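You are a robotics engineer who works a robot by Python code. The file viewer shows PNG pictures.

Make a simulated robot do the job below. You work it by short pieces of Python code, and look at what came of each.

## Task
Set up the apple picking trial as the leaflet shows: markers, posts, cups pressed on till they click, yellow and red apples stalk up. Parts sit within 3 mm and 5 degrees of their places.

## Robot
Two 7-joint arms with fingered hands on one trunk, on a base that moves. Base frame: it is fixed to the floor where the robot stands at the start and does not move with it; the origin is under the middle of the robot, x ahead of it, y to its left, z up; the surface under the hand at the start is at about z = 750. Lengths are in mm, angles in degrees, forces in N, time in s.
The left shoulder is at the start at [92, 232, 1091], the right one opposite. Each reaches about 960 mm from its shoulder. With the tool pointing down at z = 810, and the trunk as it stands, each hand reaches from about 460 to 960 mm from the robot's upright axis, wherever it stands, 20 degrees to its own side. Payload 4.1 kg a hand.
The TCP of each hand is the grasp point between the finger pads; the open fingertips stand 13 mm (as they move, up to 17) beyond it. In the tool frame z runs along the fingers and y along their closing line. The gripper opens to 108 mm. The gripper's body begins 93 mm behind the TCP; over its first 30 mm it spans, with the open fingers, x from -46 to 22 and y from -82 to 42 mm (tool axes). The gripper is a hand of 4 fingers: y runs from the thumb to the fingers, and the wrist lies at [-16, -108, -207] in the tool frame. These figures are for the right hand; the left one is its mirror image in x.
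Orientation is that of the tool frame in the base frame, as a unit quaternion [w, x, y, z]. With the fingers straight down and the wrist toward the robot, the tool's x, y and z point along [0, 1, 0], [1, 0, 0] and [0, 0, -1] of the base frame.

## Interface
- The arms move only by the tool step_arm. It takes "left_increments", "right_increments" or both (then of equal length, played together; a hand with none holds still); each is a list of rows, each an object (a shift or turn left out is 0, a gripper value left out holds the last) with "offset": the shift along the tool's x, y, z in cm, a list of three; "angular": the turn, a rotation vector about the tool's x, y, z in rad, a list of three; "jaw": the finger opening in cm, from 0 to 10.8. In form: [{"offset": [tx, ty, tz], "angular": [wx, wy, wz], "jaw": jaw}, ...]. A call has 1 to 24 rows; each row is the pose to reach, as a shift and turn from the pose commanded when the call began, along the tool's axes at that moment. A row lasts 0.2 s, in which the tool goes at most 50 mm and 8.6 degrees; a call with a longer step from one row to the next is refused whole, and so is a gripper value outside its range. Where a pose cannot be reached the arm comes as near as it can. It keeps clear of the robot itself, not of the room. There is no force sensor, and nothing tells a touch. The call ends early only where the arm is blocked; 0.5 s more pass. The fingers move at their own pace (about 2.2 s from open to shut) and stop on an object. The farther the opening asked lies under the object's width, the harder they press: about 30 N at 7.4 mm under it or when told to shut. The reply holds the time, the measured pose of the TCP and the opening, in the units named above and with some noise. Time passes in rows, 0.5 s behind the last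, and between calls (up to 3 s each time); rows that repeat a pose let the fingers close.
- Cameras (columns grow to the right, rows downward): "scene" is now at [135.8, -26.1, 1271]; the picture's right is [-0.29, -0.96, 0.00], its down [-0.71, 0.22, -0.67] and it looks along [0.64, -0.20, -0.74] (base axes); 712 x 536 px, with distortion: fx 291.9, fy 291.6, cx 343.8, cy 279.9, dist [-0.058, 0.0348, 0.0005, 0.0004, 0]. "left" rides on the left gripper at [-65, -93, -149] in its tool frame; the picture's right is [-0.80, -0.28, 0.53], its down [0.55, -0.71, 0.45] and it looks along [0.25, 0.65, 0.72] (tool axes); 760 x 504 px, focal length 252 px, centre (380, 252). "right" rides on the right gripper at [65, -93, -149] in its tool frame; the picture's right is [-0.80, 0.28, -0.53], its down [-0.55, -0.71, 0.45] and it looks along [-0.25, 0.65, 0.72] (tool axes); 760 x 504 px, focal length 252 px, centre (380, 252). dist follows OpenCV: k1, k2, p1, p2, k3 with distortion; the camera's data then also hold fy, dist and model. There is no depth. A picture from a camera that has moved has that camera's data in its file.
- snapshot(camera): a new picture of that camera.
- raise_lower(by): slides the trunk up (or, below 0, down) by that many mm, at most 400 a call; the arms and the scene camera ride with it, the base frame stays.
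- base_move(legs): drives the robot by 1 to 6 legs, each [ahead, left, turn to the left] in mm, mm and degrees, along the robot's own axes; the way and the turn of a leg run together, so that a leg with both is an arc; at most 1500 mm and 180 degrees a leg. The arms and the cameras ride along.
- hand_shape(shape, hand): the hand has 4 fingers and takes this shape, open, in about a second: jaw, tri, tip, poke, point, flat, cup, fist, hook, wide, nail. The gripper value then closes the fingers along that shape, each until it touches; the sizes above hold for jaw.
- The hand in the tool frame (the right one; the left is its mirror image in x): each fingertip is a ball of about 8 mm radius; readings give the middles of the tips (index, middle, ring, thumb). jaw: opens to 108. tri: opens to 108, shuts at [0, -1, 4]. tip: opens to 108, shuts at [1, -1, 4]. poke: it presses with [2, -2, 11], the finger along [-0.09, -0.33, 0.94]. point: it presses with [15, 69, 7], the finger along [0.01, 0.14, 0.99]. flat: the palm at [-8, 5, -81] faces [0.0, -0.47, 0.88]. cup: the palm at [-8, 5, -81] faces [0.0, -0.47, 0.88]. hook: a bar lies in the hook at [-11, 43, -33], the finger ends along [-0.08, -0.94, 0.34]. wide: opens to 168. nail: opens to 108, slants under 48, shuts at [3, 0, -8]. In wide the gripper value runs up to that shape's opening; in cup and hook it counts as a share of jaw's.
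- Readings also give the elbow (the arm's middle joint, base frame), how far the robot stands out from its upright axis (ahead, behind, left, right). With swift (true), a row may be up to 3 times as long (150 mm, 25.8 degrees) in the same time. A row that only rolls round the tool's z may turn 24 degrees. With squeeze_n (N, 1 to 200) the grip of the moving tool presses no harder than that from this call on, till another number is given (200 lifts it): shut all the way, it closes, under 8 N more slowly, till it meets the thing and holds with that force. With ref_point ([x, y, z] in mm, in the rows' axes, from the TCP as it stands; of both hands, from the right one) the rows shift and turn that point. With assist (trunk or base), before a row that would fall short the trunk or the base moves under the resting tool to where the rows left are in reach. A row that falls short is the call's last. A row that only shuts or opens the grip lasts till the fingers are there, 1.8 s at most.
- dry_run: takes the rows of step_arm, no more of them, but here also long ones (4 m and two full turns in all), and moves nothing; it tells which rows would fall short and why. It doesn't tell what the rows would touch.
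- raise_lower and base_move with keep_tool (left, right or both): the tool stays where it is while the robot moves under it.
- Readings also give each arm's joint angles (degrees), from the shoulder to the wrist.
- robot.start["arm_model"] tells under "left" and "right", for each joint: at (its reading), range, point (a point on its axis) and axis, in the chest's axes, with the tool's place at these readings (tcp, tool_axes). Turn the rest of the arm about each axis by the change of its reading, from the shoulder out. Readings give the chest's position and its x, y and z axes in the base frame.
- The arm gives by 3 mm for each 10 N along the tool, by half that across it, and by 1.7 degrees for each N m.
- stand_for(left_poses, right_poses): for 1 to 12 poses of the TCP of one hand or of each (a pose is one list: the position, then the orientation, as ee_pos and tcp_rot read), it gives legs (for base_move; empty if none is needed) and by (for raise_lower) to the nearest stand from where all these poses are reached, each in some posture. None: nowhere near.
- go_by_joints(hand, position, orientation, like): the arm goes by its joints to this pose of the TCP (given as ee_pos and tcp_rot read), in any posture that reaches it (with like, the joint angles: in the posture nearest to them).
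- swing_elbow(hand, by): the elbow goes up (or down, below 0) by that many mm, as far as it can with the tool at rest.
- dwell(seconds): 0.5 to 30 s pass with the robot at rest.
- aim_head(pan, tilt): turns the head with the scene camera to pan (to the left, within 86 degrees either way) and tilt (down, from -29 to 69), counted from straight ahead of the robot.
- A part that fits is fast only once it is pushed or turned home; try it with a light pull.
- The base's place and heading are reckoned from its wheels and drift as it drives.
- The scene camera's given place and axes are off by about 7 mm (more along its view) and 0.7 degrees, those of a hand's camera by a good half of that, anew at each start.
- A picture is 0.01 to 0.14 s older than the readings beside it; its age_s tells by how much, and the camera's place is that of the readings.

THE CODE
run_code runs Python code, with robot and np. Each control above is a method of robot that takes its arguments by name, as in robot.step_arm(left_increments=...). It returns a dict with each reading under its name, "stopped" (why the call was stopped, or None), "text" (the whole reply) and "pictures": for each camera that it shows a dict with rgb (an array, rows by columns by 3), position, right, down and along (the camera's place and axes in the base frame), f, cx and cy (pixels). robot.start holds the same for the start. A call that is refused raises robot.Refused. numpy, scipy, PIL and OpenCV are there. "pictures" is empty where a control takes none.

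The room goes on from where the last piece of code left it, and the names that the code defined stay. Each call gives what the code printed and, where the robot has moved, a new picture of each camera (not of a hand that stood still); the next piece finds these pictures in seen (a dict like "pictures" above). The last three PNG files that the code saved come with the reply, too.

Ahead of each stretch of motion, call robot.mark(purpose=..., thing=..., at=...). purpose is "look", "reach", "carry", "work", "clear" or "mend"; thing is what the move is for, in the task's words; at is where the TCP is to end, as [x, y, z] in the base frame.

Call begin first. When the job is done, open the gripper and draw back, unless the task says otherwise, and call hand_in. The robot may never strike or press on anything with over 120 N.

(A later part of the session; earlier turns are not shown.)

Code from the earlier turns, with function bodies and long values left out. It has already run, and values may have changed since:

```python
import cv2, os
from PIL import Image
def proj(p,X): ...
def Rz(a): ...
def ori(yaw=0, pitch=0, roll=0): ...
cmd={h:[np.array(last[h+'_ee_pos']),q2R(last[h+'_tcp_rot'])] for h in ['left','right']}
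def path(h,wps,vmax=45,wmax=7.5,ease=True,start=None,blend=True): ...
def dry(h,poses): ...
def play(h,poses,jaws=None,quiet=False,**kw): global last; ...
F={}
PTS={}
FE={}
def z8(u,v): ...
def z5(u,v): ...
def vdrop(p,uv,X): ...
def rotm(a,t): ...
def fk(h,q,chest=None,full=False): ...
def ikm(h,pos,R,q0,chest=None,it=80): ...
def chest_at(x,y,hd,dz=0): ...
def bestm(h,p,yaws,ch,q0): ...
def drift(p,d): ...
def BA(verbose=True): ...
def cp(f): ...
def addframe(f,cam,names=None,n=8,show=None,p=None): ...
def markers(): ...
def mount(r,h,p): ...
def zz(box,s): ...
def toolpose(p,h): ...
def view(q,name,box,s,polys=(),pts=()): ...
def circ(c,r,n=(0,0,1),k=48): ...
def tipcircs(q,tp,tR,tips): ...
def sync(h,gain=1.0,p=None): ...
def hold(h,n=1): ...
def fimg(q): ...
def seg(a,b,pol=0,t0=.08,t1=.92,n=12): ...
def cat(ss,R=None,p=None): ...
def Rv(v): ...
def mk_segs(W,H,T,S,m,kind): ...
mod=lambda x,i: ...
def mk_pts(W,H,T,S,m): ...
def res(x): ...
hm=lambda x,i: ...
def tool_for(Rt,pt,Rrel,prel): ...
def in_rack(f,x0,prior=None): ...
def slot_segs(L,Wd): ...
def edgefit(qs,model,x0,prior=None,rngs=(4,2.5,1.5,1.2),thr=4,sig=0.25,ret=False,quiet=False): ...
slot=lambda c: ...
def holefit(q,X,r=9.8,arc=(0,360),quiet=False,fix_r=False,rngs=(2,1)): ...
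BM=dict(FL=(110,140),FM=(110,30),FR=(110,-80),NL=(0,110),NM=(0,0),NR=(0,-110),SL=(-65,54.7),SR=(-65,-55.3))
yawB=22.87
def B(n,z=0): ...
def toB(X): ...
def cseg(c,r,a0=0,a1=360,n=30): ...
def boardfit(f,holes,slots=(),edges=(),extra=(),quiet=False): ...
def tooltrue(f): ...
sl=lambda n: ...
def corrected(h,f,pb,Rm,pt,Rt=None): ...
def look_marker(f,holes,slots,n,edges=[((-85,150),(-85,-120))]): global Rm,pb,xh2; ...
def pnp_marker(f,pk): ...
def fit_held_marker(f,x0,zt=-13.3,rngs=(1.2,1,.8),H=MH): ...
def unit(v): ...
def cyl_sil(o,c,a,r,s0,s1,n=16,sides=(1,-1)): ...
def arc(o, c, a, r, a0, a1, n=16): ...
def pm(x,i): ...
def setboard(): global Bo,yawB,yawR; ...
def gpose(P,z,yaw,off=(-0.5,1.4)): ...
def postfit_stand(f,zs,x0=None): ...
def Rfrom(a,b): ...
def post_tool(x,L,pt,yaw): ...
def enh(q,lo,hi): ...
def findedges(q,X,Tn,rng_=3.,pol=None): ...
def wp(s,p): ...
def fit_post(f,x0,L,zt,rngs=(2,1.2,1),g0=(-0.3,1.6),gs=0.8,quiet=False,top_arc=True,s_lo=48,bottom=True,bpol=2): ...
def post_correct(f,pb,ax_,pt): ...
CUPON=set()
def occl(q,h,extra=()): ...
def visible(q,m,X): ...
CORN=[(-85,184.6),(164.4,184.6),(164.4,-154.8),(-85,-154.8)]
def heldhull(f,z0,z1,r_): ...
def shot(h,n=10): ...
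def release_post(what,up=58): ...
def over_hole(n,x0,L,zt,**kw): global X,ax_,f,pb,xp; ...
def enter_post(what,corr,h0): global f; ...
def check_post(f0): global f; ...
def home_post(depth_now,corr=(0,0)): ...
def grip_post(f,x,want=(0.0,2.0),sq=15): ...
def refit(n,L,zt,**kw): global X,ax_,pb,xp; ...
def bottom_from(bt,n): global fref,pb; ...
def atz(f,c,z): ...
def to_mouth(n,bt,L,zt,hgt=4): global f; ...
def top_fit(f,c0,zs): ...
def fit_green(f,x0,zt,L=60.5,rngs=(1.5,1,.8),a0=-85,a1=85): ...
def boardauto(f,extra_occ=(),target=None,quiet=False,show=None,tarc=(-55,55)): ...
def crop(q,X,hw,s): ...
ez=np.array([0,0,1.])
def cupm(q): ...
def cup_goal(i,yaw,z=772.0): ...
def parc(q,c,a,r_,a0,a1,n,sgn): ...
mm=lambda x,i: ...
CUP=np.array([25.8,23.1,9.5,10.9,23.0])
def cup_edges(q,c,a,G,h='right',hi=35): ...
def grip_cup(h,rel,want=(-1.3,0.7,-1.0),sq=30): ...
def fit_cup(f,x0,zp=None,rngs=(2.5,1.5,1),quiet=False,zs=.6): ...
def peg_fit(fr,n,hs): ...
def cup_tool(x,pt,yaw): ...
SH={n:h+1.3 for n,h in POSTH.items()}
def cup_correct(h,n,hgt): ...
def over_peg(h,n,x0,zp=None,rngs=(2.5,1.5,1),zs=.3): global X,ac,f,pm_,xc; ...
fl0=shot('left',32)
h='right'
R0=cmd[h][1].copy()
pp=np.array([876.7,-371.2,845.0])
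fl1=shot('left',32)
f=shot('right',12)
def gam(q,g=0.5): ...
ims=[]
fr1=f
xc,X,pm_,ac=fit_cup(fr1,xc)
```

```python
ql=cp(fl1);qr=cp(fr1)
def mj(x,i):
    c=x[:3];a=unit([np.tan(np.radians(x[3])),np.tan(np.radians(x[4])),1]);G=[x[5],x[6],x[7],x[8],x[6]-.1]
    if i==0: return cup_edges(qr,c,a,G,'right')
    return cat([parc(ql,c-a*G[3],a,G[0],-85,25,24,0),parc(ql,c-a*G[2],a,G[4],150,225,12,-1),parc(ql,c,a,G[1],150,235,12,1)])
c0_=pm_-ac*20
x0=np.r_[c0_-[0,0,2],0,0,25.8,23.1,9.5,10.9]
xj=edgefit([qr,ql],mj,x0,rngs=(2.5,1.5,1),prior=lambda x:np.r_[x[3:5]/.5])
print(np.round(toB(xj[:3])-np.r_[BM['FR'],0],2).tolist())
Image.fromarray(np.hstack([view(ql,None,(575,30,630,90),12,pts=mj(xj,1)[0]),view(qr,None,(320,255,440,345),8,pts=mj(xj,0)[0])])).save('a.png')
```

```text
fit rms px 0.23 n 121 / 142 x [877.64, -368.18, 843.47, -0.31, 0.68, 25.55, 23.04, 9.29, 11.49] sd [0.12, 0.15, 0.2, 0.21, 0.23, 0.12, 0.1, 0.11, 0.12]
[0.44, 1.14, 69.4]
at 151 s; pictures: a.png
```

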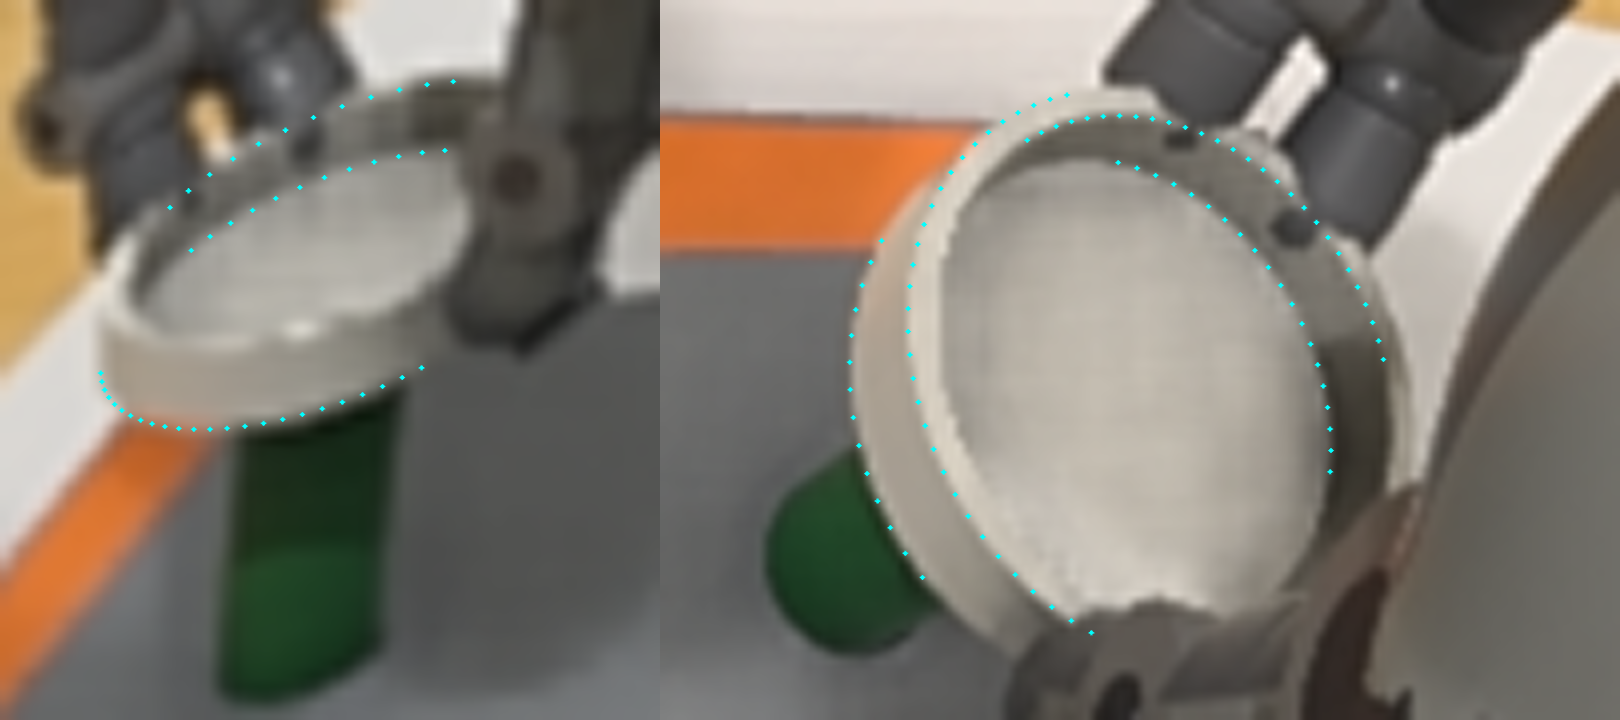

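```python
pp=cmd[h][0]+[0,-1.0,4.0]
play(h,path(h,[(pp,R0,4)]))
fl2=shot('left',32);fr2=shot('right',12)
qr=boardauto(fr2,heldhull(fr2,-2,12,29),None);xc,X,pm_,ac=fit_cup(fr2,xc);print(tooltrue(fr2)[0].tolist(),cmd[h][0].tolist())
ql=boardauto(fl2,[np.vstack([circ(B('FR',40),45,k=16),circ(B('FR',200),80,k=16)])],None)
ims=[]
for k in (fl1,fl2):
    q=gam(cp(k),.7)
    ims.append(np.vstack([view(q,None,(580,42,620,92),12),view(q,None,(580,42,620,92),12,[circ(B('FR',42),10),circ(B('FR',0),10)])]))
Image.fromarray(np.hstack(ims)).save('a.png')
```

```text
right t 151.8 pos [ 876.  -371.5  846.5] err [-0.7  0.7 -2.5] rot err [ 0.  -0.1 -0.1] grip 39.7 q [  82.5   22.3  -84.4   42.7 -117.6   53.7 -119.8] elbow [516.5, -574.6, 1159.5] stopped None
fit rms px 0.17 n 76 / 79 x [-1.53, -0.28, 0.1, 0.17, -0.02, 0.07, 10.27, 0.34] sd [0.29, 0.28, 0.15, 0.07, 0.07, 0.03, 0.05, 0.08]
fit rms px 0.15 n 76 / 94 x [2.12, -0.58, -1.95, 0.51, -0.68] sd [0.13, 0.27, 0.42, 0.21, 0.22]
socket mouth in tool [2.3, -0.82, 18.05] board [109.4, -79.62, 53.45] stub leans [0.45, 0.53]
[877.1311918123478, -371.708655367111, 845.5632056557508] [876.7, -372.2, 849.0]
fit rms px 0.11 n 136 / 141 x [0.06, -0.23, 0.66, -0.11, -0.04, -0.06, 9.85, 0.27] sd [0.48, 0.37, 0.6, 0.04, 0.05, 0.03, 0.07, 0.1]
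at 152 s; pictures: scene, right, a.png
```

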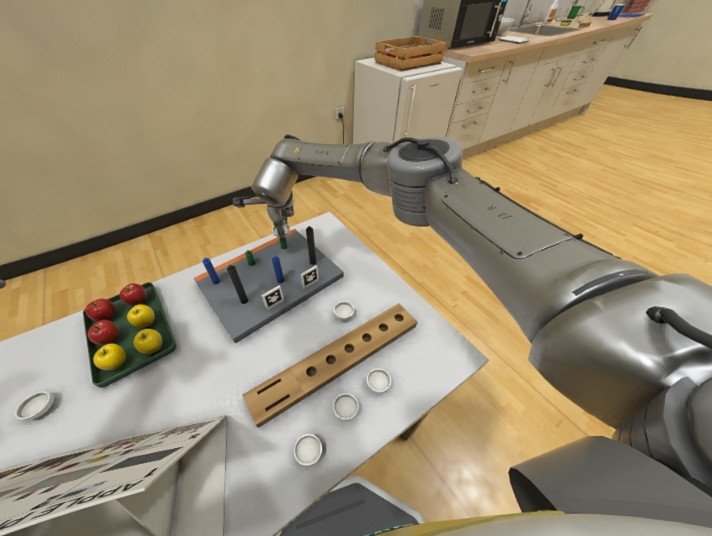

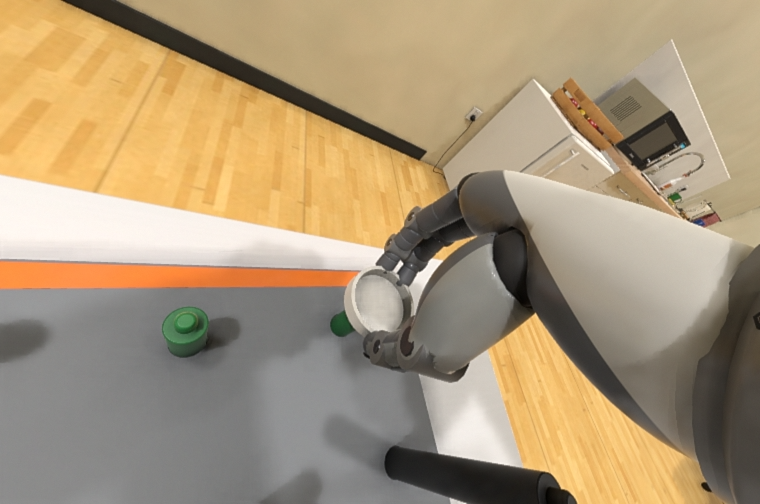

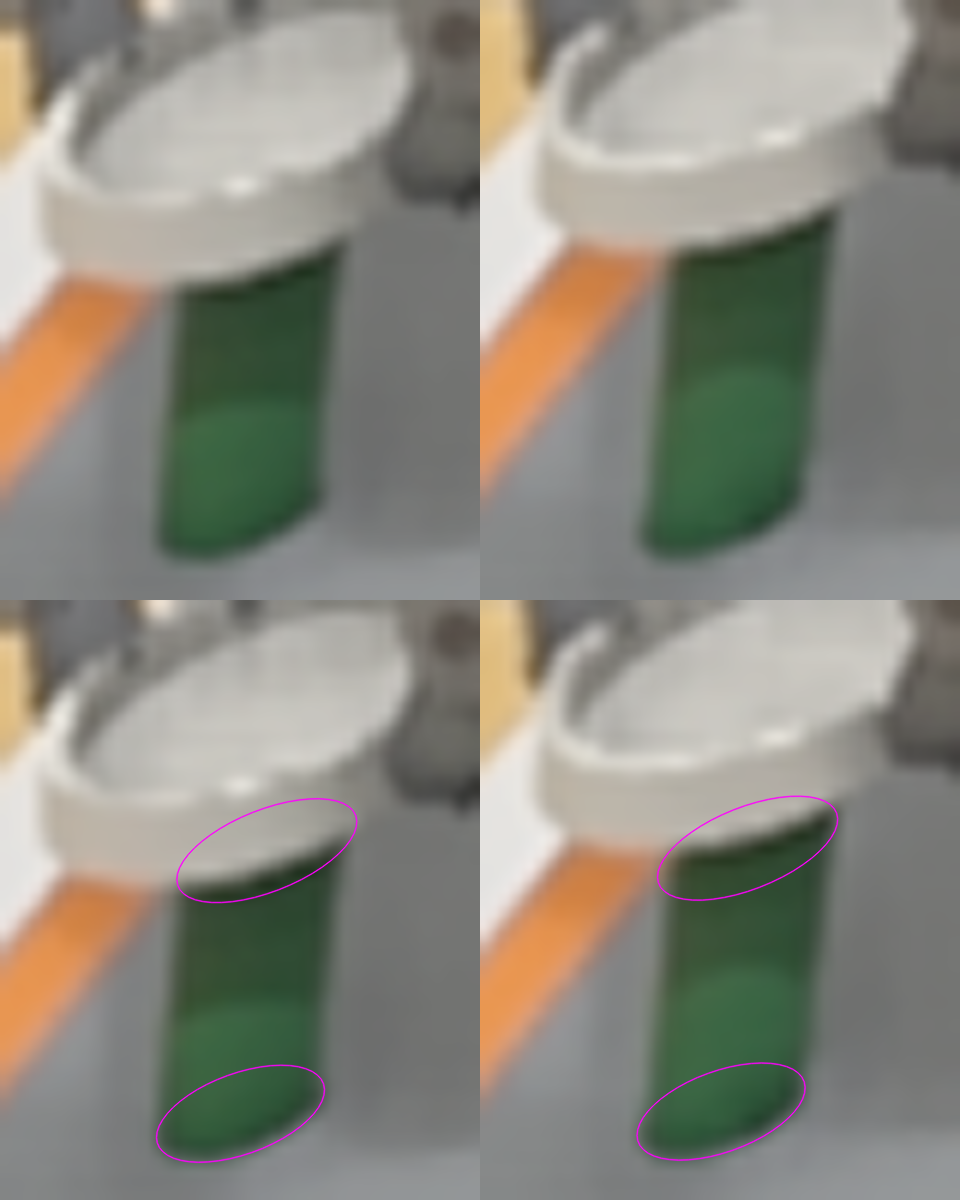

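```python
fl3=shot('left',96);FE[fl3]=None;FE.pop(fl3);ql=boardauto(fl3,[np.vstack([circ(B('FR',40),45,k=16),circ(B('FR',200),80,k=16)])],None)
ims=[]
for k in (fl0,fl1,fl3):
    a=F[k][1]['f32'][52:92,585:617]
    ims.append(cv2.resize(np.clip((a-5)*3.0,0,255).astype(np.uint8),None,fx=16,fy=16,interpolation=cv2.INTER_NEAREST))
Image.fromarray(np.hstack(ims)).save('a.png')
print(proj(ql,arc(ql['position'],B('FR',42),ez,10,-90,90,7)[0]).round(1).tolist())
for k in (fl1,fl3):
    print(np.round(F[k][1]['f32'][59:76,592:612,1]).astype(int))
```

```text
fit rms px 0.1 n 137 / 141 x [0.06, -0.22, 0.67, -0.11, -0.04, -0.06, 9.85, 0.27] sd [0.48, 0.37, 0.6, 0.04, 0.05, 0.03, 0.07, 0.1]
[[594.3, 64.4], [595.1, 65.9], [597.6, 66.5], [601.3, 65.9], [605.2, 64.3], [608.1, 62.1], [609.3, 59.9]]
[[165 166 164 159 152 148 147 148 145 144 140 138 136 132 126 121 112 107  96  91]
 [155 154 152 151 150 150 148 148 147 146 142 139 136 134 129 122 114 108  91  84]
 [154 153 152 151 151 150 149 149 148 147 144 142 141 135 126 108  90  89  85  83]
 [154 153 152 152 151 150 150 150 152 152 148 144 138 119  93  63  59  82  85  84]
 [154 154 155 155 155 155 153 151 151 147 128 107  82  62  45  35  58  84  86  83]
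 [153 154 153 153 154 153 143 129 112  87  66  51  32  27  30  39  64  84  85  84]
 [137 134 120 102  95  86  76  66  54  35  27  30  33  37  38  44  68  84  84  83]
 [103  98  82  55  44  36  32  31  33  34  35  38  40  40  39  48  73  84  84  83]
 [ 92  89  75  51  42  40  40  39  40  40  40  40  41  41  40  52  78  85  83  83]
 [ 90  93  76  52  45  44  43  44  42  42  41  41  41  41  41  54  80  84  82  82]
 [ 92  95  73  51  46  45  44  44  44  43  42  42  42  43  43  56  81  84  82  82]
 [ 95  95  70  49  45  45  44  45  45  44  44  45  44  44  44  59  82  84  82  82]
 [ 97  95  68  49  47  47  46  46  47  46  46  46  46  44  45  61  81  82  81  81]
 [ 97  93  65  49  48  48  47  47  46  46  45  45  45  44  47  64  81  82  81  80]
 [ 97  92  64  48  49  48  47  47  46  46  45  45  45  44  48  66  80  81  79  79]
 [ 97  91  62  48  48  48  48  48  47  47  46  46  46  45  50  69  79  79  78  78]
 [ 97  88  61  49  51  52  54  54  54  54  54  53  52  49  54  73  79  78  77  77]]
[[158 157 156 155 153 152 151 151 150 152 153 154 151 149 143 112  79  67  89  95]
 [158 157 156 156 156 156 156 156 152 151 151 149 129 100  81  55  33  55  92  95]
 [156 155 155 155 154 154 154 152 131 114  99  85  66  44  31  30  36  63  94  95]
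 [142 140 140 133 114  97  89  85  69  55  43  33  30  33  36  39  45  69  94  93]
 [108 109 109  93  64  45  37  35  33  33  34  37  38  41  42  41  47  72  91  90]
 [ 95  98  97  77  50  41  41  41  41  41  43  43  43  43  43  41  49  75  89  88]
 [ 96  95  93  75  51  45  45  44  45  44  45  44  44  44  43  41  53  80  88  86]
 [ 97  94  93  74  51  46  46  46  45  45  46  45  45  45  44  43  55  81  87  85]
 [ 91  94  96  73  51  47  47  46  46  48  48  48  47  47  46  44  56  82  86  84]
 [ 92  97  98  71  52  50  50  49  49  50  50  50  49  48  47  45  59  83  85  83]
 [ 95 100  98  69  52  52  53  52  51  51  50  50  49  48  46  46  61  83  84  82]
 [ 98 101  97  68  52  52  53  52  51  51  50  49  48  47  45  48  64  81  83  81]
 [ 99 101  96  67  52  52  53  52  52  52  51  51  49  48  46  49  67  80  82  81]
 [100 101  94  65  52  54  55  56  58  59  59  58  56  51  48  53  72  81  81  81]
 [100 101  92  64  54  58  62  65  67  68  67  66  63  59  54  58  77  82  81  80]
 [100 100  88  65  60  64  69  70  70  70  68  67  66  63  59  62  79  81  80  80]
 [100 101  87  68  65  68  70  70  70  69  68  67  66  64  60  64  79  80  79  79]]
at 152 s; pictures: a.png
```

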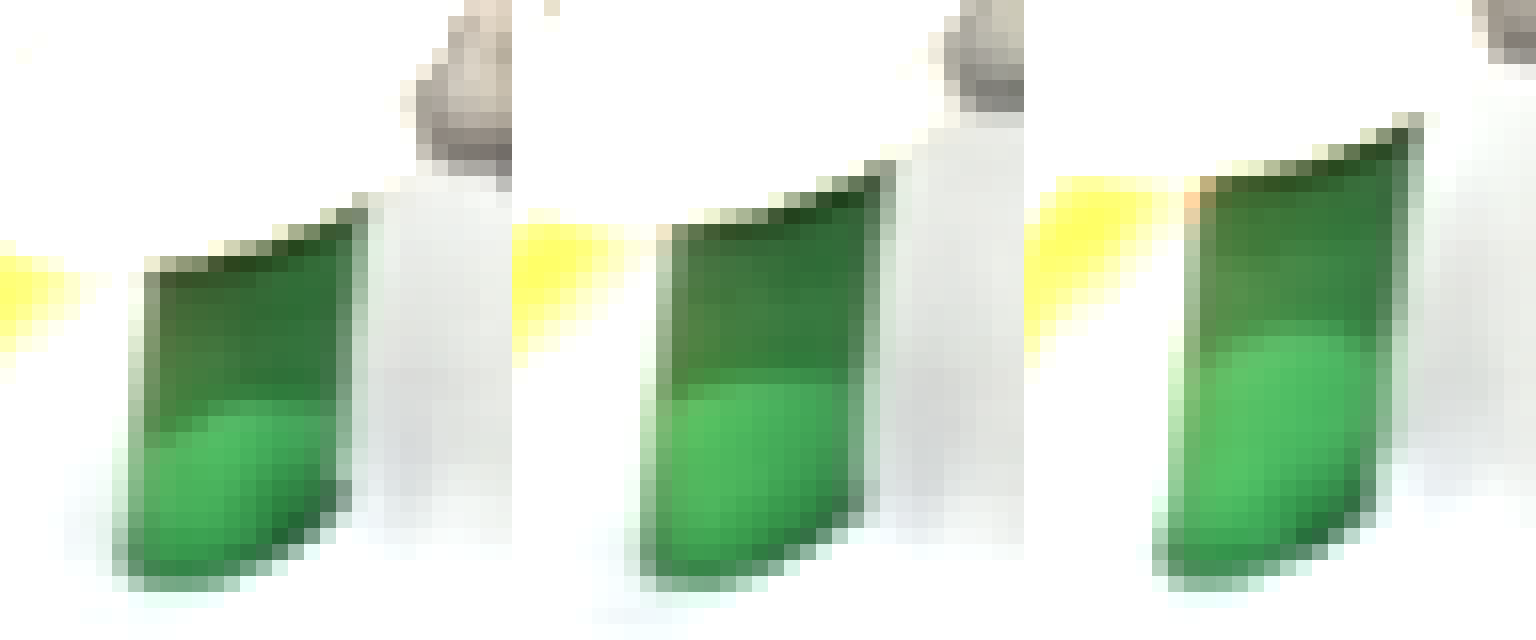

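```python
cmd[h][0][2]-=2.8
pp=cmd[h][0]+[0,0.4,-14.0]
robot.mark(purpose='work',thing='cup on the far right post',at=(pp+[0,0,5]).tolist())
play(h,path(h,[(pp,R0,5)]))
fr3=shot('right',12);qr=boardauto(fr3,heldhull(fr3,-2,12,29),None);xc,X,pm_,ac=fit_cup(fr3,xc);print(tooltrue(fr3)[0].tolist(),cmd[h][0].tolist())
g,Rg=cup_goal(2,0);print(g)
ps=path(h,[(cmd[h][0]+[0,0,6],None,6),(cmd[h][0]+[0,0,60],None,25),(np.array([850,-480,925.]),ori(-10),45),(np.array([760,-545,900.]),ori(-5),45),(g+[0,-8,60],Rg,45),(g+[0,0,25],Rg,25),(g,Rg,12)])
print(len(ps),dry(h,ps[:24])['text'][:200])
```

```text
right t 153.1 pos [ 876.  -371.7  838.2] err [-0.7  0.1  6. ] rot err [ 0.1 -0.1 -0.1] grip 39.7 q [  81.7   21.2  -84.4   40.8 -117.7   52.6 -120.4] elbow [517.8, -565.7, 1152.1] stopped None
fit rms px 0.16 n 74 / 80 x [-0.53, -1.77, 1.24, 0.11, -0.0, 0.14, 10.23, 0.26] sd [0.27, 0.26, 0.15, 0.06, 0.07, 0.03, 0.04, 0.08]
fit rms px 0.15 n 78 / 94 x [2.16, -0.51, -2.76, -0.19, -0.95] sd [0.12, 0.27, 0.41, 0.22, 0.21]
socket mouth in tool [2.09, -0.84, 17.24] board [110.37, -79.47, 45.16] stub leans [-0.13, 0.13]
[878.0256837990039, -371.01692883450613, 836.4630290429092] [876.7, -371.8, 832.2]
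[ 602.  -475.5  772. ]
17 every row is in reach
right fingertips at the last pose, as now bent (base frame): [[630.0, -465.0, 768.0], [629.0, -484.0, 768.0], [598.0, -502.0, 843.0], [572.0, -477.0, 769.0]]
at 153 s; pictures: scene, right
```

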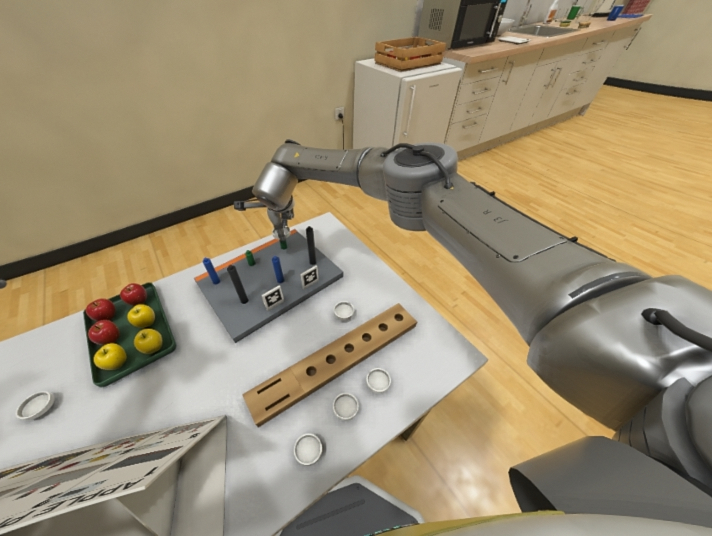

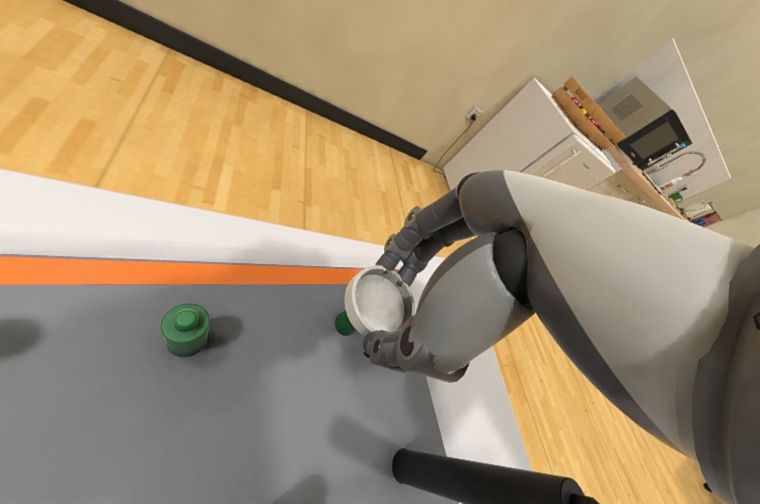

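```python
print([B(c).round(0).tolist() for c in CORN],[B(n).round(0).tolist() for n in ('SL','SR')],toB(PTS['c2']),CORN)
p1=cmd[h][0]+[0,0,3.5]
ps=path(h,[(p1+[0,0,25],None,20),(np.array([868,-374,925.]),ori(-9),40),(np.array([830,-385,945.]),ori(-8),45),(np.array([720,-435,945.]),ori(-3),45),(g+[8,0,95],Rg,45),(g+[0,0,45],Rg,35),(g,Rg,15)],start=(p1,R0))
print(len(ps),dry(h,ps)['text'][:200])
```

```text
[[595.0, -201.0, 774.0], [825.0, -104.0, 774.0], [957.0, -417.0, 774.0], [727.0, -514.0, 774.0]] [[664.0, -313.0, 774.0], [707.0, -415.0, 774.0]] [-185.1  -72.2   -1.2] [(-85, 184.6), (164.4, 184.6), (164.4, -154.8), (-85, -154.8)]
16 every row is in reach
right fingertips at the last pose, as now bent (base frame): [[630.0, -465.0, 768.0], [629.0, -484.0, 768.0], [598.0, -502.0, 843.0], [572.0, -477.0, 769.0]]
at 153 s; pictures: scene
```

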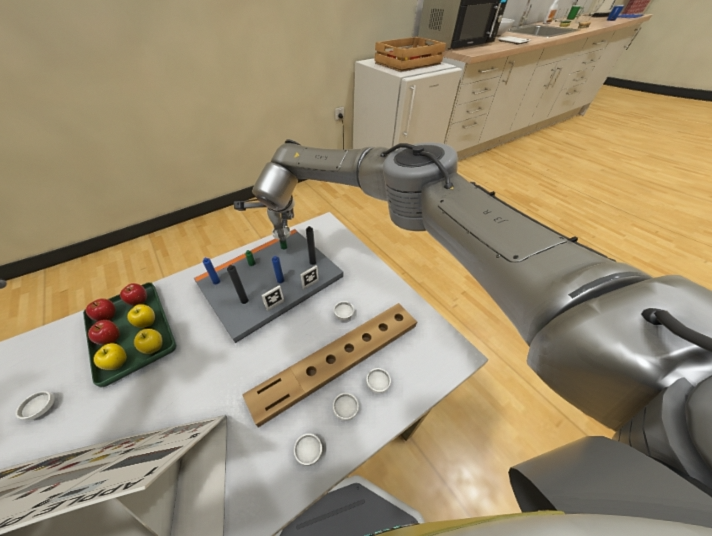

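```python
robot.mark(purpose='clear',thing='cup on the far right post',at=(p1+[0,0,60]).tolist())
play(h,[(p1,R0),(p1,R0)],[None,6.8],quiet=True)
CUPON.add('FR')
robot.mark(purpose='reach',thing='second cup',at=g.tolist())
play(h,ps)
f=shot(h,24);sync(h,0.3,F[f][1])
xc,X,pm_,ac=fit_cup(f,[-1.3,0.7,-1,0,0],zp=(tooltrue(f)[0][2]-773.5),zs=.8,rngs=(4,2.5,1.5,1))
view(cp(f),'r.png',(305,250,445,370),7,pts=X)
q=cp(f);u=proj(q,B('FR',45))[0];print(u)
u=u.astype(int)
if 0<u[0]<760 and 0<u[1]<504: view(q,'a.png',(max(u[0]-40,0),max(u[1]-40,0),u[0]+40,u[1]+40),12)
```

```text
right t 158.9 pos [ 603.1 -475.   772. ] err [1.1 0.5 0. ] rot err [-0.1 -0.1  0. ] grip 67.9 q [  71.3   52.3  -91.3  112.9 -145.9   65.8  -85.3] elbow [449.0, -777.5, 1151.3] stopped None
right tool [ 601.6 -476.5  771.6] d [-0.4 -1.  -0.4] drot [-0.09, -0.21, -0.04]
fit rms px 0.13 n 88 / 94 x [-1.56, -0.46, -2.21, -0.16, 0.19] sd [0.12, 0.24, 0.36, 0.21, 0.21]
socket mouth in tool [-1.61, -0.4, 17.79] board [-186.96, -72.91, -20.23] stub leans [0.27, -0.38]
[397.5  44.8]
at 159 s; pictures: scene, right, r.png, a.png
```

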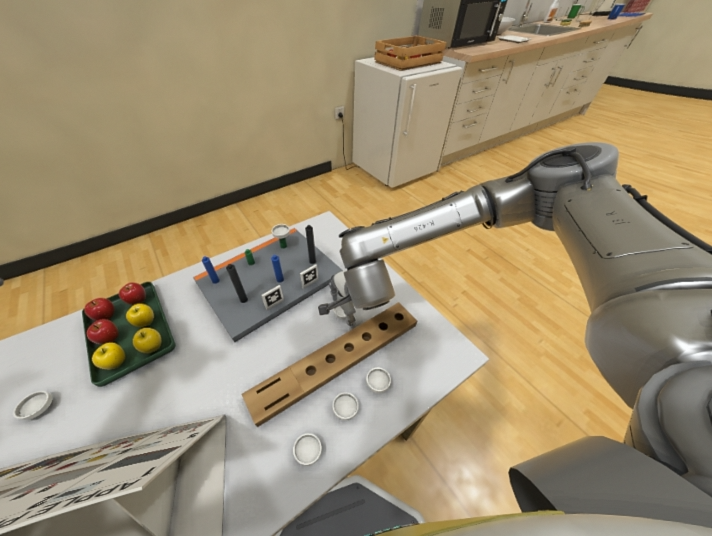

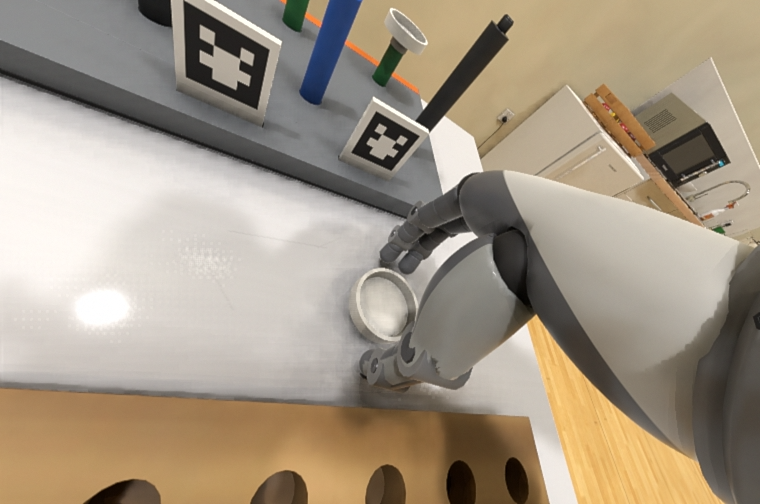

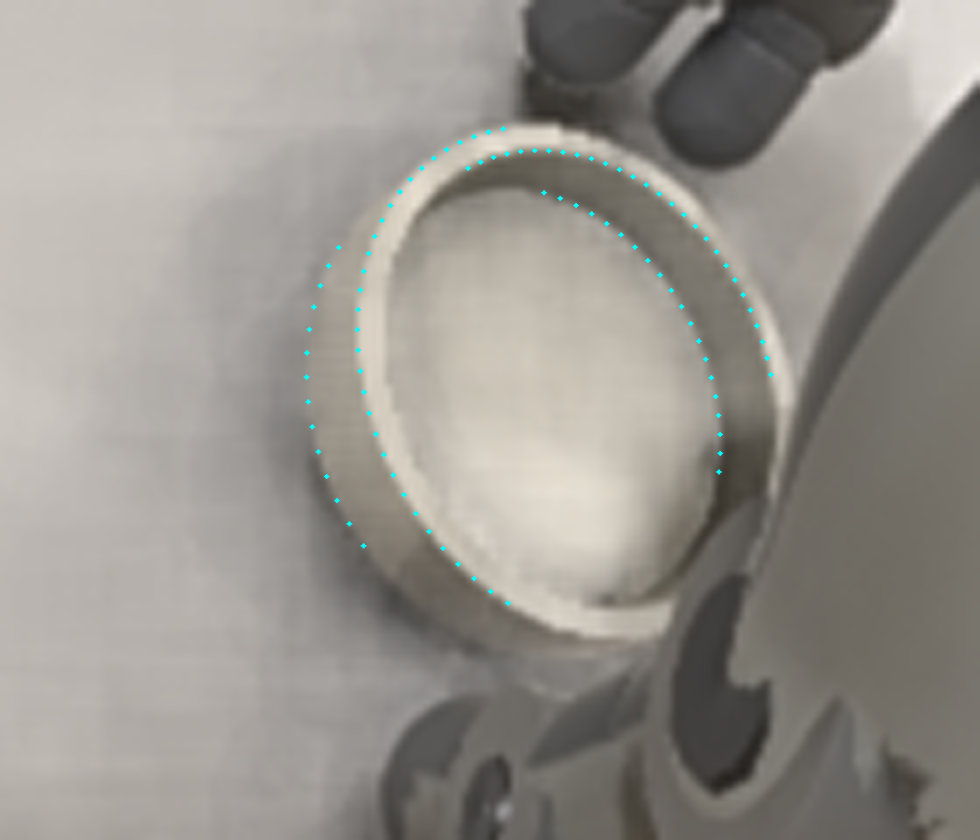

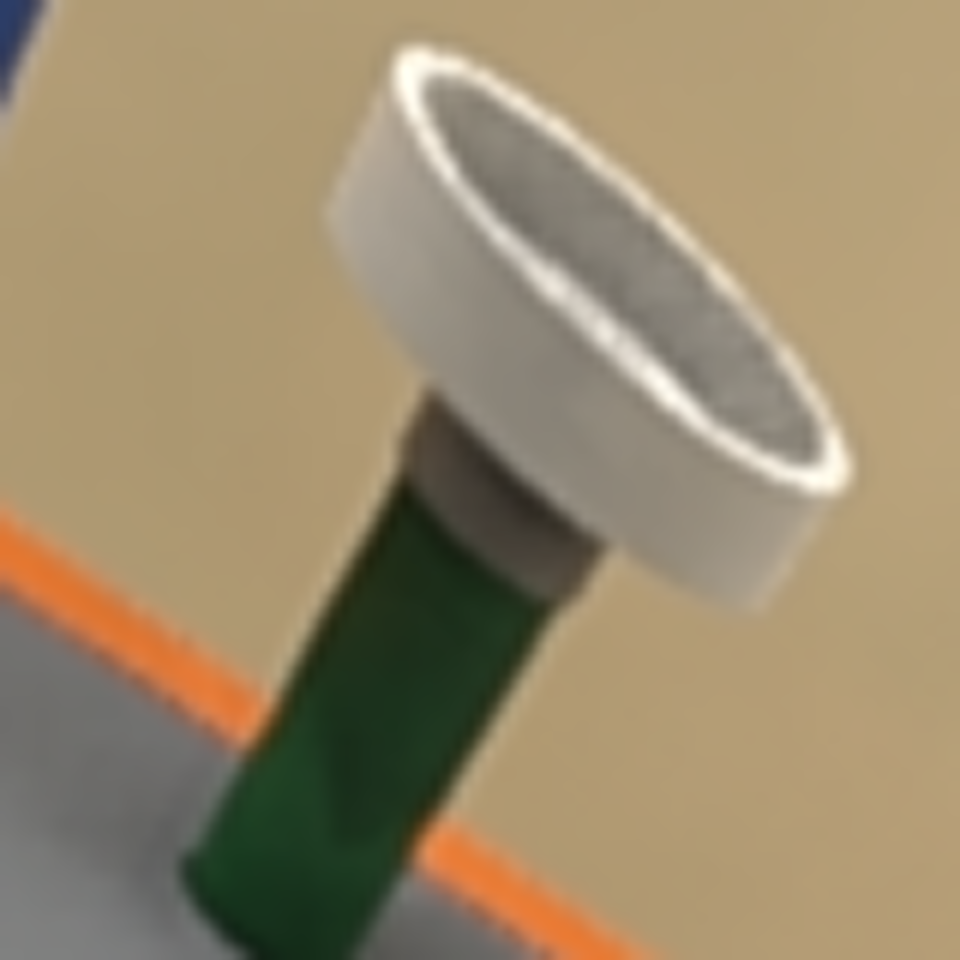

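```python
fside=f;xc2=xc.copy()
q=cp(fside);o=q['position']
def ms(x,i):
    b=B('FR')+x[:3];a=ez
    return cat([arc(o,b,a,10.1,-70,70,14),arc(o,b+ez*x[3],a,x[6],-75,75,16),arc(o,b+ez*x[4],a,25.7,-80,80,24),arc(o,b+ez*x[5],a,25.7,110,250,24)]+cyl_sil(o,b,a,9.85,5,36,n=12)+cyl_sil(o,b,a,25.7,x[4]+2,x[5]-2,n=5))
x=edgefit([q],ms,[0,0,0,42,53.5,65,10.5],rngs=(3,2,1),prior=lambda x:x[:3]/[.7,2,2])
view(gam(q,.7),'a.png',(362,4,436,92),11,pts=ms(x,0)[0])
view(gam(q,.5),'b.png',(385,30,415,62),28)
```

```text
fit rms px 0.21 n 97 / 112 x [-0.06, -0.91, 1.26, 42.05, 52.95, 63.23, 11.09] sd [0.63, 0.09, 0.26, 0.19, 0.14, 0.17, 0.35]
at 159 s; pictures: a.png, b.png
```

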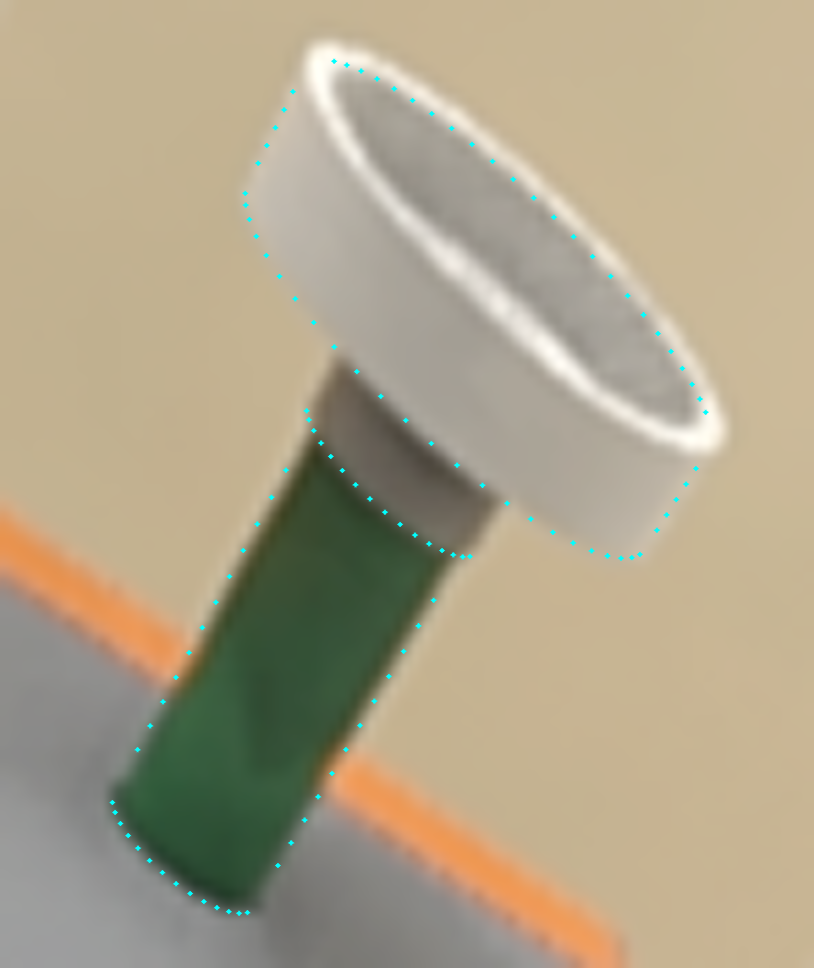

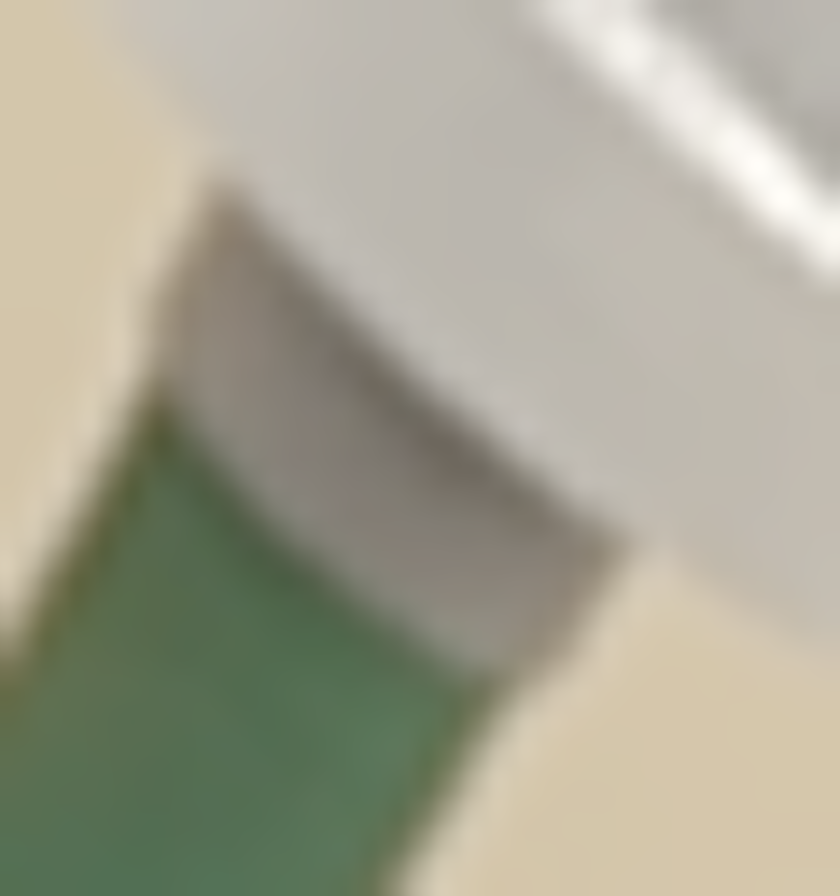

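```python
CH=23.0
def fit_cup(f,x0,zp=None,rngs=(2.5,1.5,1),quiet=False,zs=.6):
    h=F[f][0];q=cp(f);tp,tR=tooltrue(f)
    geo=lambda x:(tp+tR@x[:3],-tR@unit([np.tan(np.radians(x[3])),np.tan(np.radians(x[4])),1]))
    m=lambda x,i:cup_edges(q,*geo(x),CUP,h)
    x=edgefit([q],m,x0,rngs=rngs,prior=(lambda x:(x[2]-zp)/zs) if zp is not None else None,quiet=quiet)
    c,a=geo(x);pm_=c-a*CH
    print('socket mouth in tool',np.round(tR.T@(pm_-tp),2).tolist(),'board',np.round(toB(pm_),2).tolist(),'stub leans',np.round(np.degrees((Rz(yawB).T@-a)[:2]),2).tolist())
    return x,m(x,0)[0],pm_,-a
def cup_tool(x,pt,yaw):
    a=unit([np.tan(np.radians(x[3])),np.tan(np.radians(x[4])),1]);R=ori(yaw)@Rfrom(a,ez)
    return np.array(pt)-R@(x[:3]+a*CH),R
def over_peg(h,n,x0,zp=None,rngs=(2.5,1.5,1),zs=.3,sg=0.2):
    global f,xc,X,pm_,ac
    f=shot(h,16)
    if sg: sync(h,sg,F[f][1])
    q=boardauto(f,heldhull(f,-2,12,29),None)
    xc,X,pm_,ac=fit_cup(f,x0,zp,rngs,zs=zs);off=toB(pm_)-np.r_[BM[n],SH[n]+8.2];print('offset from peg tip',np.round(off,2).tolist(),'tool-cmd',np.round(tooltrue(f)[0]-cmd[h][0],2).tolist())
    bx=(305,250,445,370) if h=='right' else (315,250,455,370)
    view(q,'r.png',bx,7,[circ(B(n),10.1),(circ(B(n,SH[n]+8.2),4.5),(255,255,0)),(circ(pm_,4.5),(0,255,0))],pts=X);return off
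r=play(h,hold(h,1),[0.0],squeeze_n=30);print(r['right_fingertips'])
f=shot(h,16);xc,X,pm_,ac=fit_cup(f,[1,-0.6,-2.2,0,0],zp=-2.0,rngs=(4,2.5,1.5,1));view(cp(f),'r.png',(305,250,445,370),7,pts=X)
```

```text
right t 160.8 pos [ 603.1 -475.   772.1] err [1.3 0.8 0.2] rot err [-0.1 -0.   0. ] grip 37.9 q [  71.3   52.3  -91.3  112.9 -145.9   65.8  -85.3] elbow [449.0, -777.5, 1151.3] stopped None
[[11.3, 29.0, 3.9], [-8.8, 27.8, 3.2], [-26.2, -8.6, -66.1], [-2.6, -31.2, 3.1]]
fit rms px 0.14 n 86 / 94 x [-0.92, -0.08, -2.19, 0.96, 0.17] sd [0.11, 0.23, 0.34, 0.21, 0.2]
socket mouth in tool [-0.53, -0.01, 20.8] board [-186.21, -72.17, -23.03] stub leans [0.68, 0.66]
at 161 s; pictures: scene, right, r.png
```

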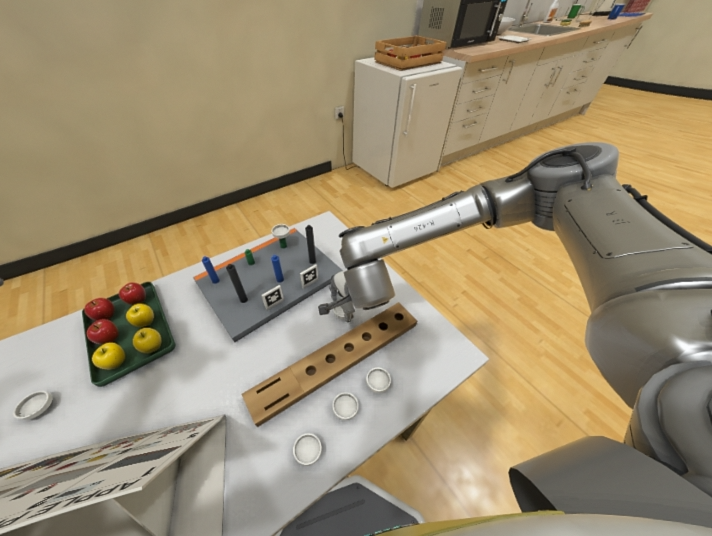

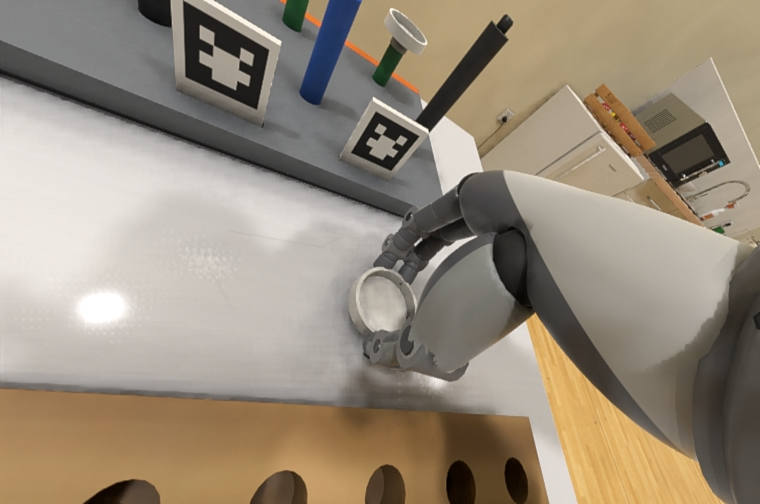

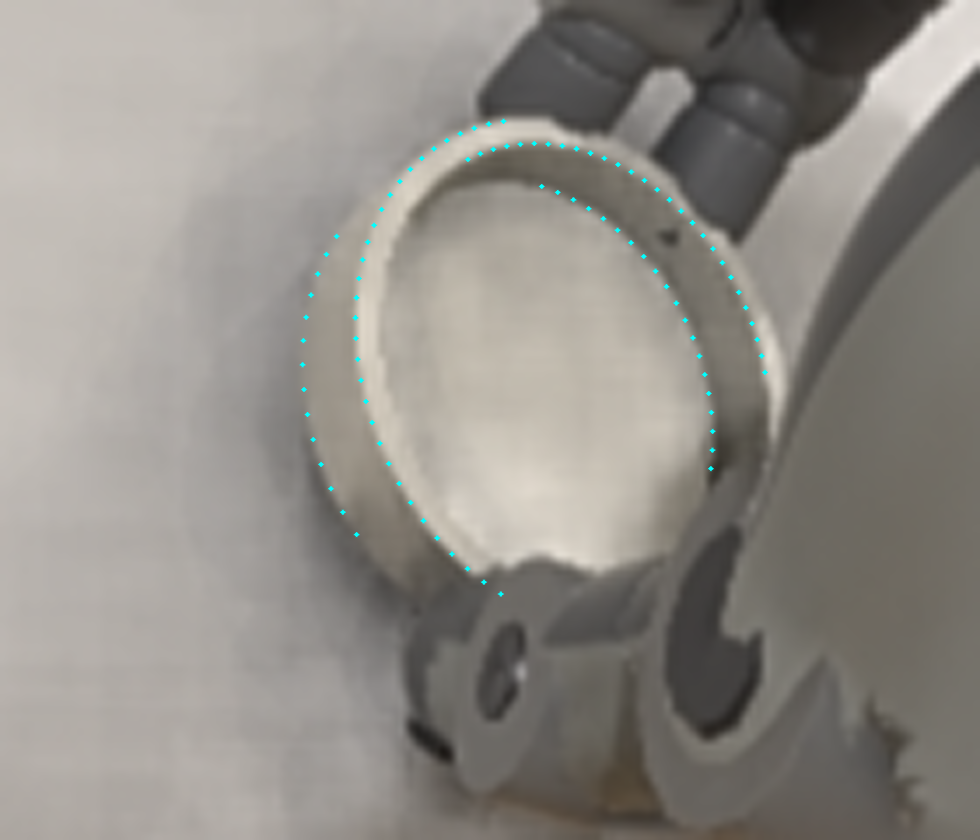

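```python
n='FM';pa,Ra=cup_tool(xc,B(n,SH[n]+8.2+8),0)
robot.mark(purpose='carry',thing='second cup to the far middle post',at=(pa-[0,0,16]).tolist())
p=cmd[h][0]
ps=path(h,[(p+[0,0,25],None,20),(np.array([622,-458,875.]),None,45),(np.array([690,-397,915.]),Ra,45),(np.array([790,-307,915.]),Ra,45),(pa+[-3,-3,30],Ra,35),(pa,Ra,15)])
d=dry(h,ps)['text'];print(len(ps),d[:100]);assert d.startswith('every')
play(h,ps)
off=over_peg(h,n,xc,zp=-2.0,rngs=(4,2.5,1.5,1),zs=.4)
```

```text
14 every row is in reach
right fingertips at the last pose, as now bent (base frame): [[863.0, -255.0, 
right t 164.8 pos [ 833.8 -266.5  852.9] err [-1.3  0.7 -0.2] rot err [-0.2  0.2 -0.2] grip 37.1 q [  84.6   15.2  -82.1   44.6 -119.2   56.6 -122.4] elbow [516.3, -523.1, 1157.0] stopped None
right tool [ 835.2 -267.2  854. ] d [ 0.1 -0.   0.9] drot [-0.22, 0.14, -0.08]
fit rms px 0.18 n 105 / 109 x [0.14, -0.49, 2.17, -0.1, 0.03, 0.04, 10.34, 0.35] sd [0.26, 0.15, 0.16, 0.03, 0.06, 0.02, 0.04, 0.07]
fit rms px 0.17 n 80 / 94 x [-1.35, -0.14, -2.33, 1.37, -0.1] sd [0.1, 0.2, 0.29, 0.2, 0.19]
socket mouth in tool [-0.8, -0.18, 20.67] board [109.94, 30.36, 57.02] stub leans [-0.24, 0.4]
offset from peg tip [-0.06, 0.36, 6.82] tool-cmd [-0.0, 0.63, -1.51]
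at 165 s; pictures: scene, right, r.png
```

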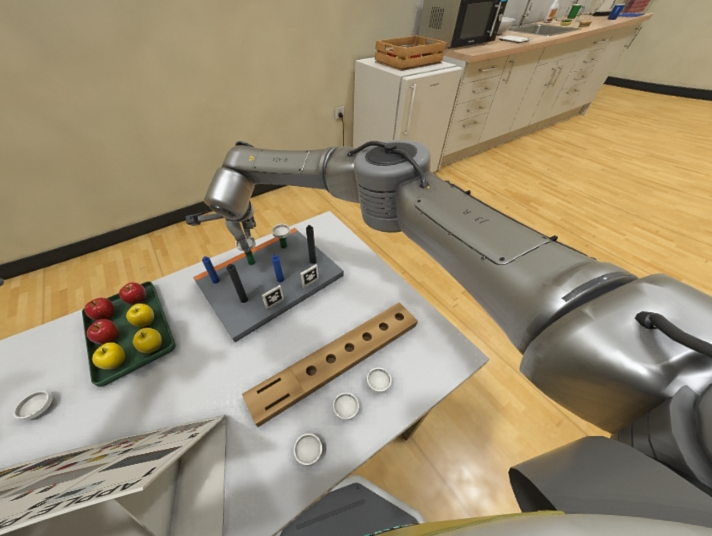

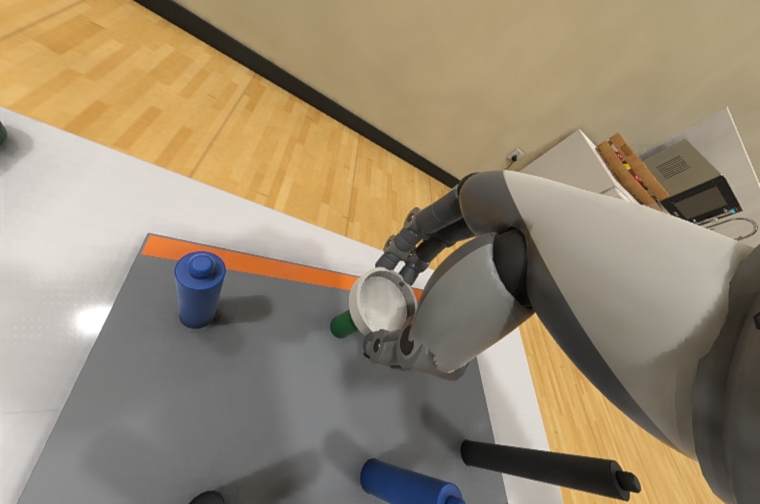

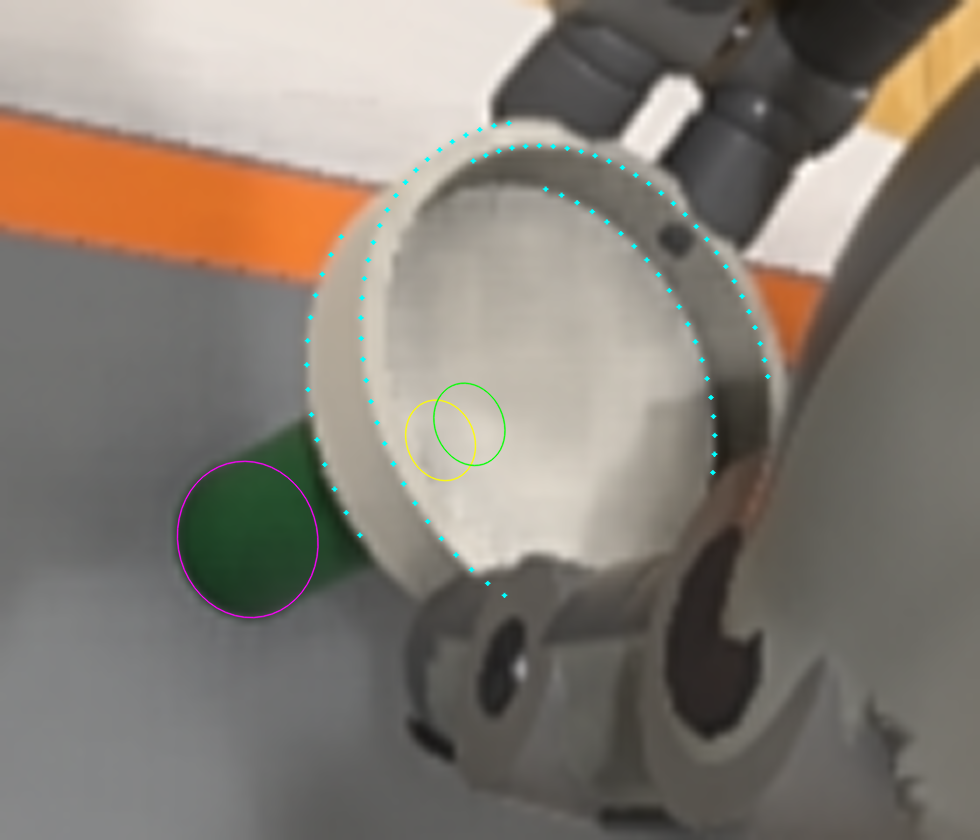

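```python
def cup_enter(h,n,off,extra=4.0):
    t=cup_correct(h,n,off[2]);pe=t[0]-[0,0,off[2]+8.2+extra]
    play(h,path(h,[(t[0]-[0,0,max(off[2]-2,1)],t[1],4),(pe,t[1],4)],ease=False))
    o=over_peg(h,n,xc,zp=xc[2]-.3,zs=.5,sg=0);print('mouth over shoulder',round(o[2]+8.2,2));return o
robot.mark(purpose='work',thing='press the second cup onto the far middle post',at=(cmd[h][0]-[0,0,15]).tolist())
o=cup_enter(h,n,off)
```

```text
right t 166.3 pos [ 835.4 -266.8  836.5] err [0.3 0.6 2.3] rot err [-0.   0.  -0.2] grip 37.1 q [  83.6   14.   -82.7   42.9 -120.1   55.1 -122.2] elbow [514.9, -521.2, 1149.9] stopped None
fit rms px 0.17 n 91 / 95 x [0.4, -1.09, 1.25, -0.07, -0.01, 0.13, 10.25, 0.17] sd [0.25, 0.15, 0.15, 0.04, 0.06, 0.02, 0.04, 0.08]
fit rms px 0.18 n 80 / 94 x [-1.33, -0.33, -2.92, 1.95, -0.25] sd [0.11, 0.22, 0.31, 0.2, 0.19]
socket mouth in tool [-0.55, -0.43, 20.07] board [111.18, 30.36, 42.41] stub leans [0.15, 0.68]
offset from peg tip [1.18, 0.36, -7.79] tool-cmd [1.18, 1.12, 2.31]
mouth over shoulder 0.41
at 166 s; pictures: scene, right, r.png
```

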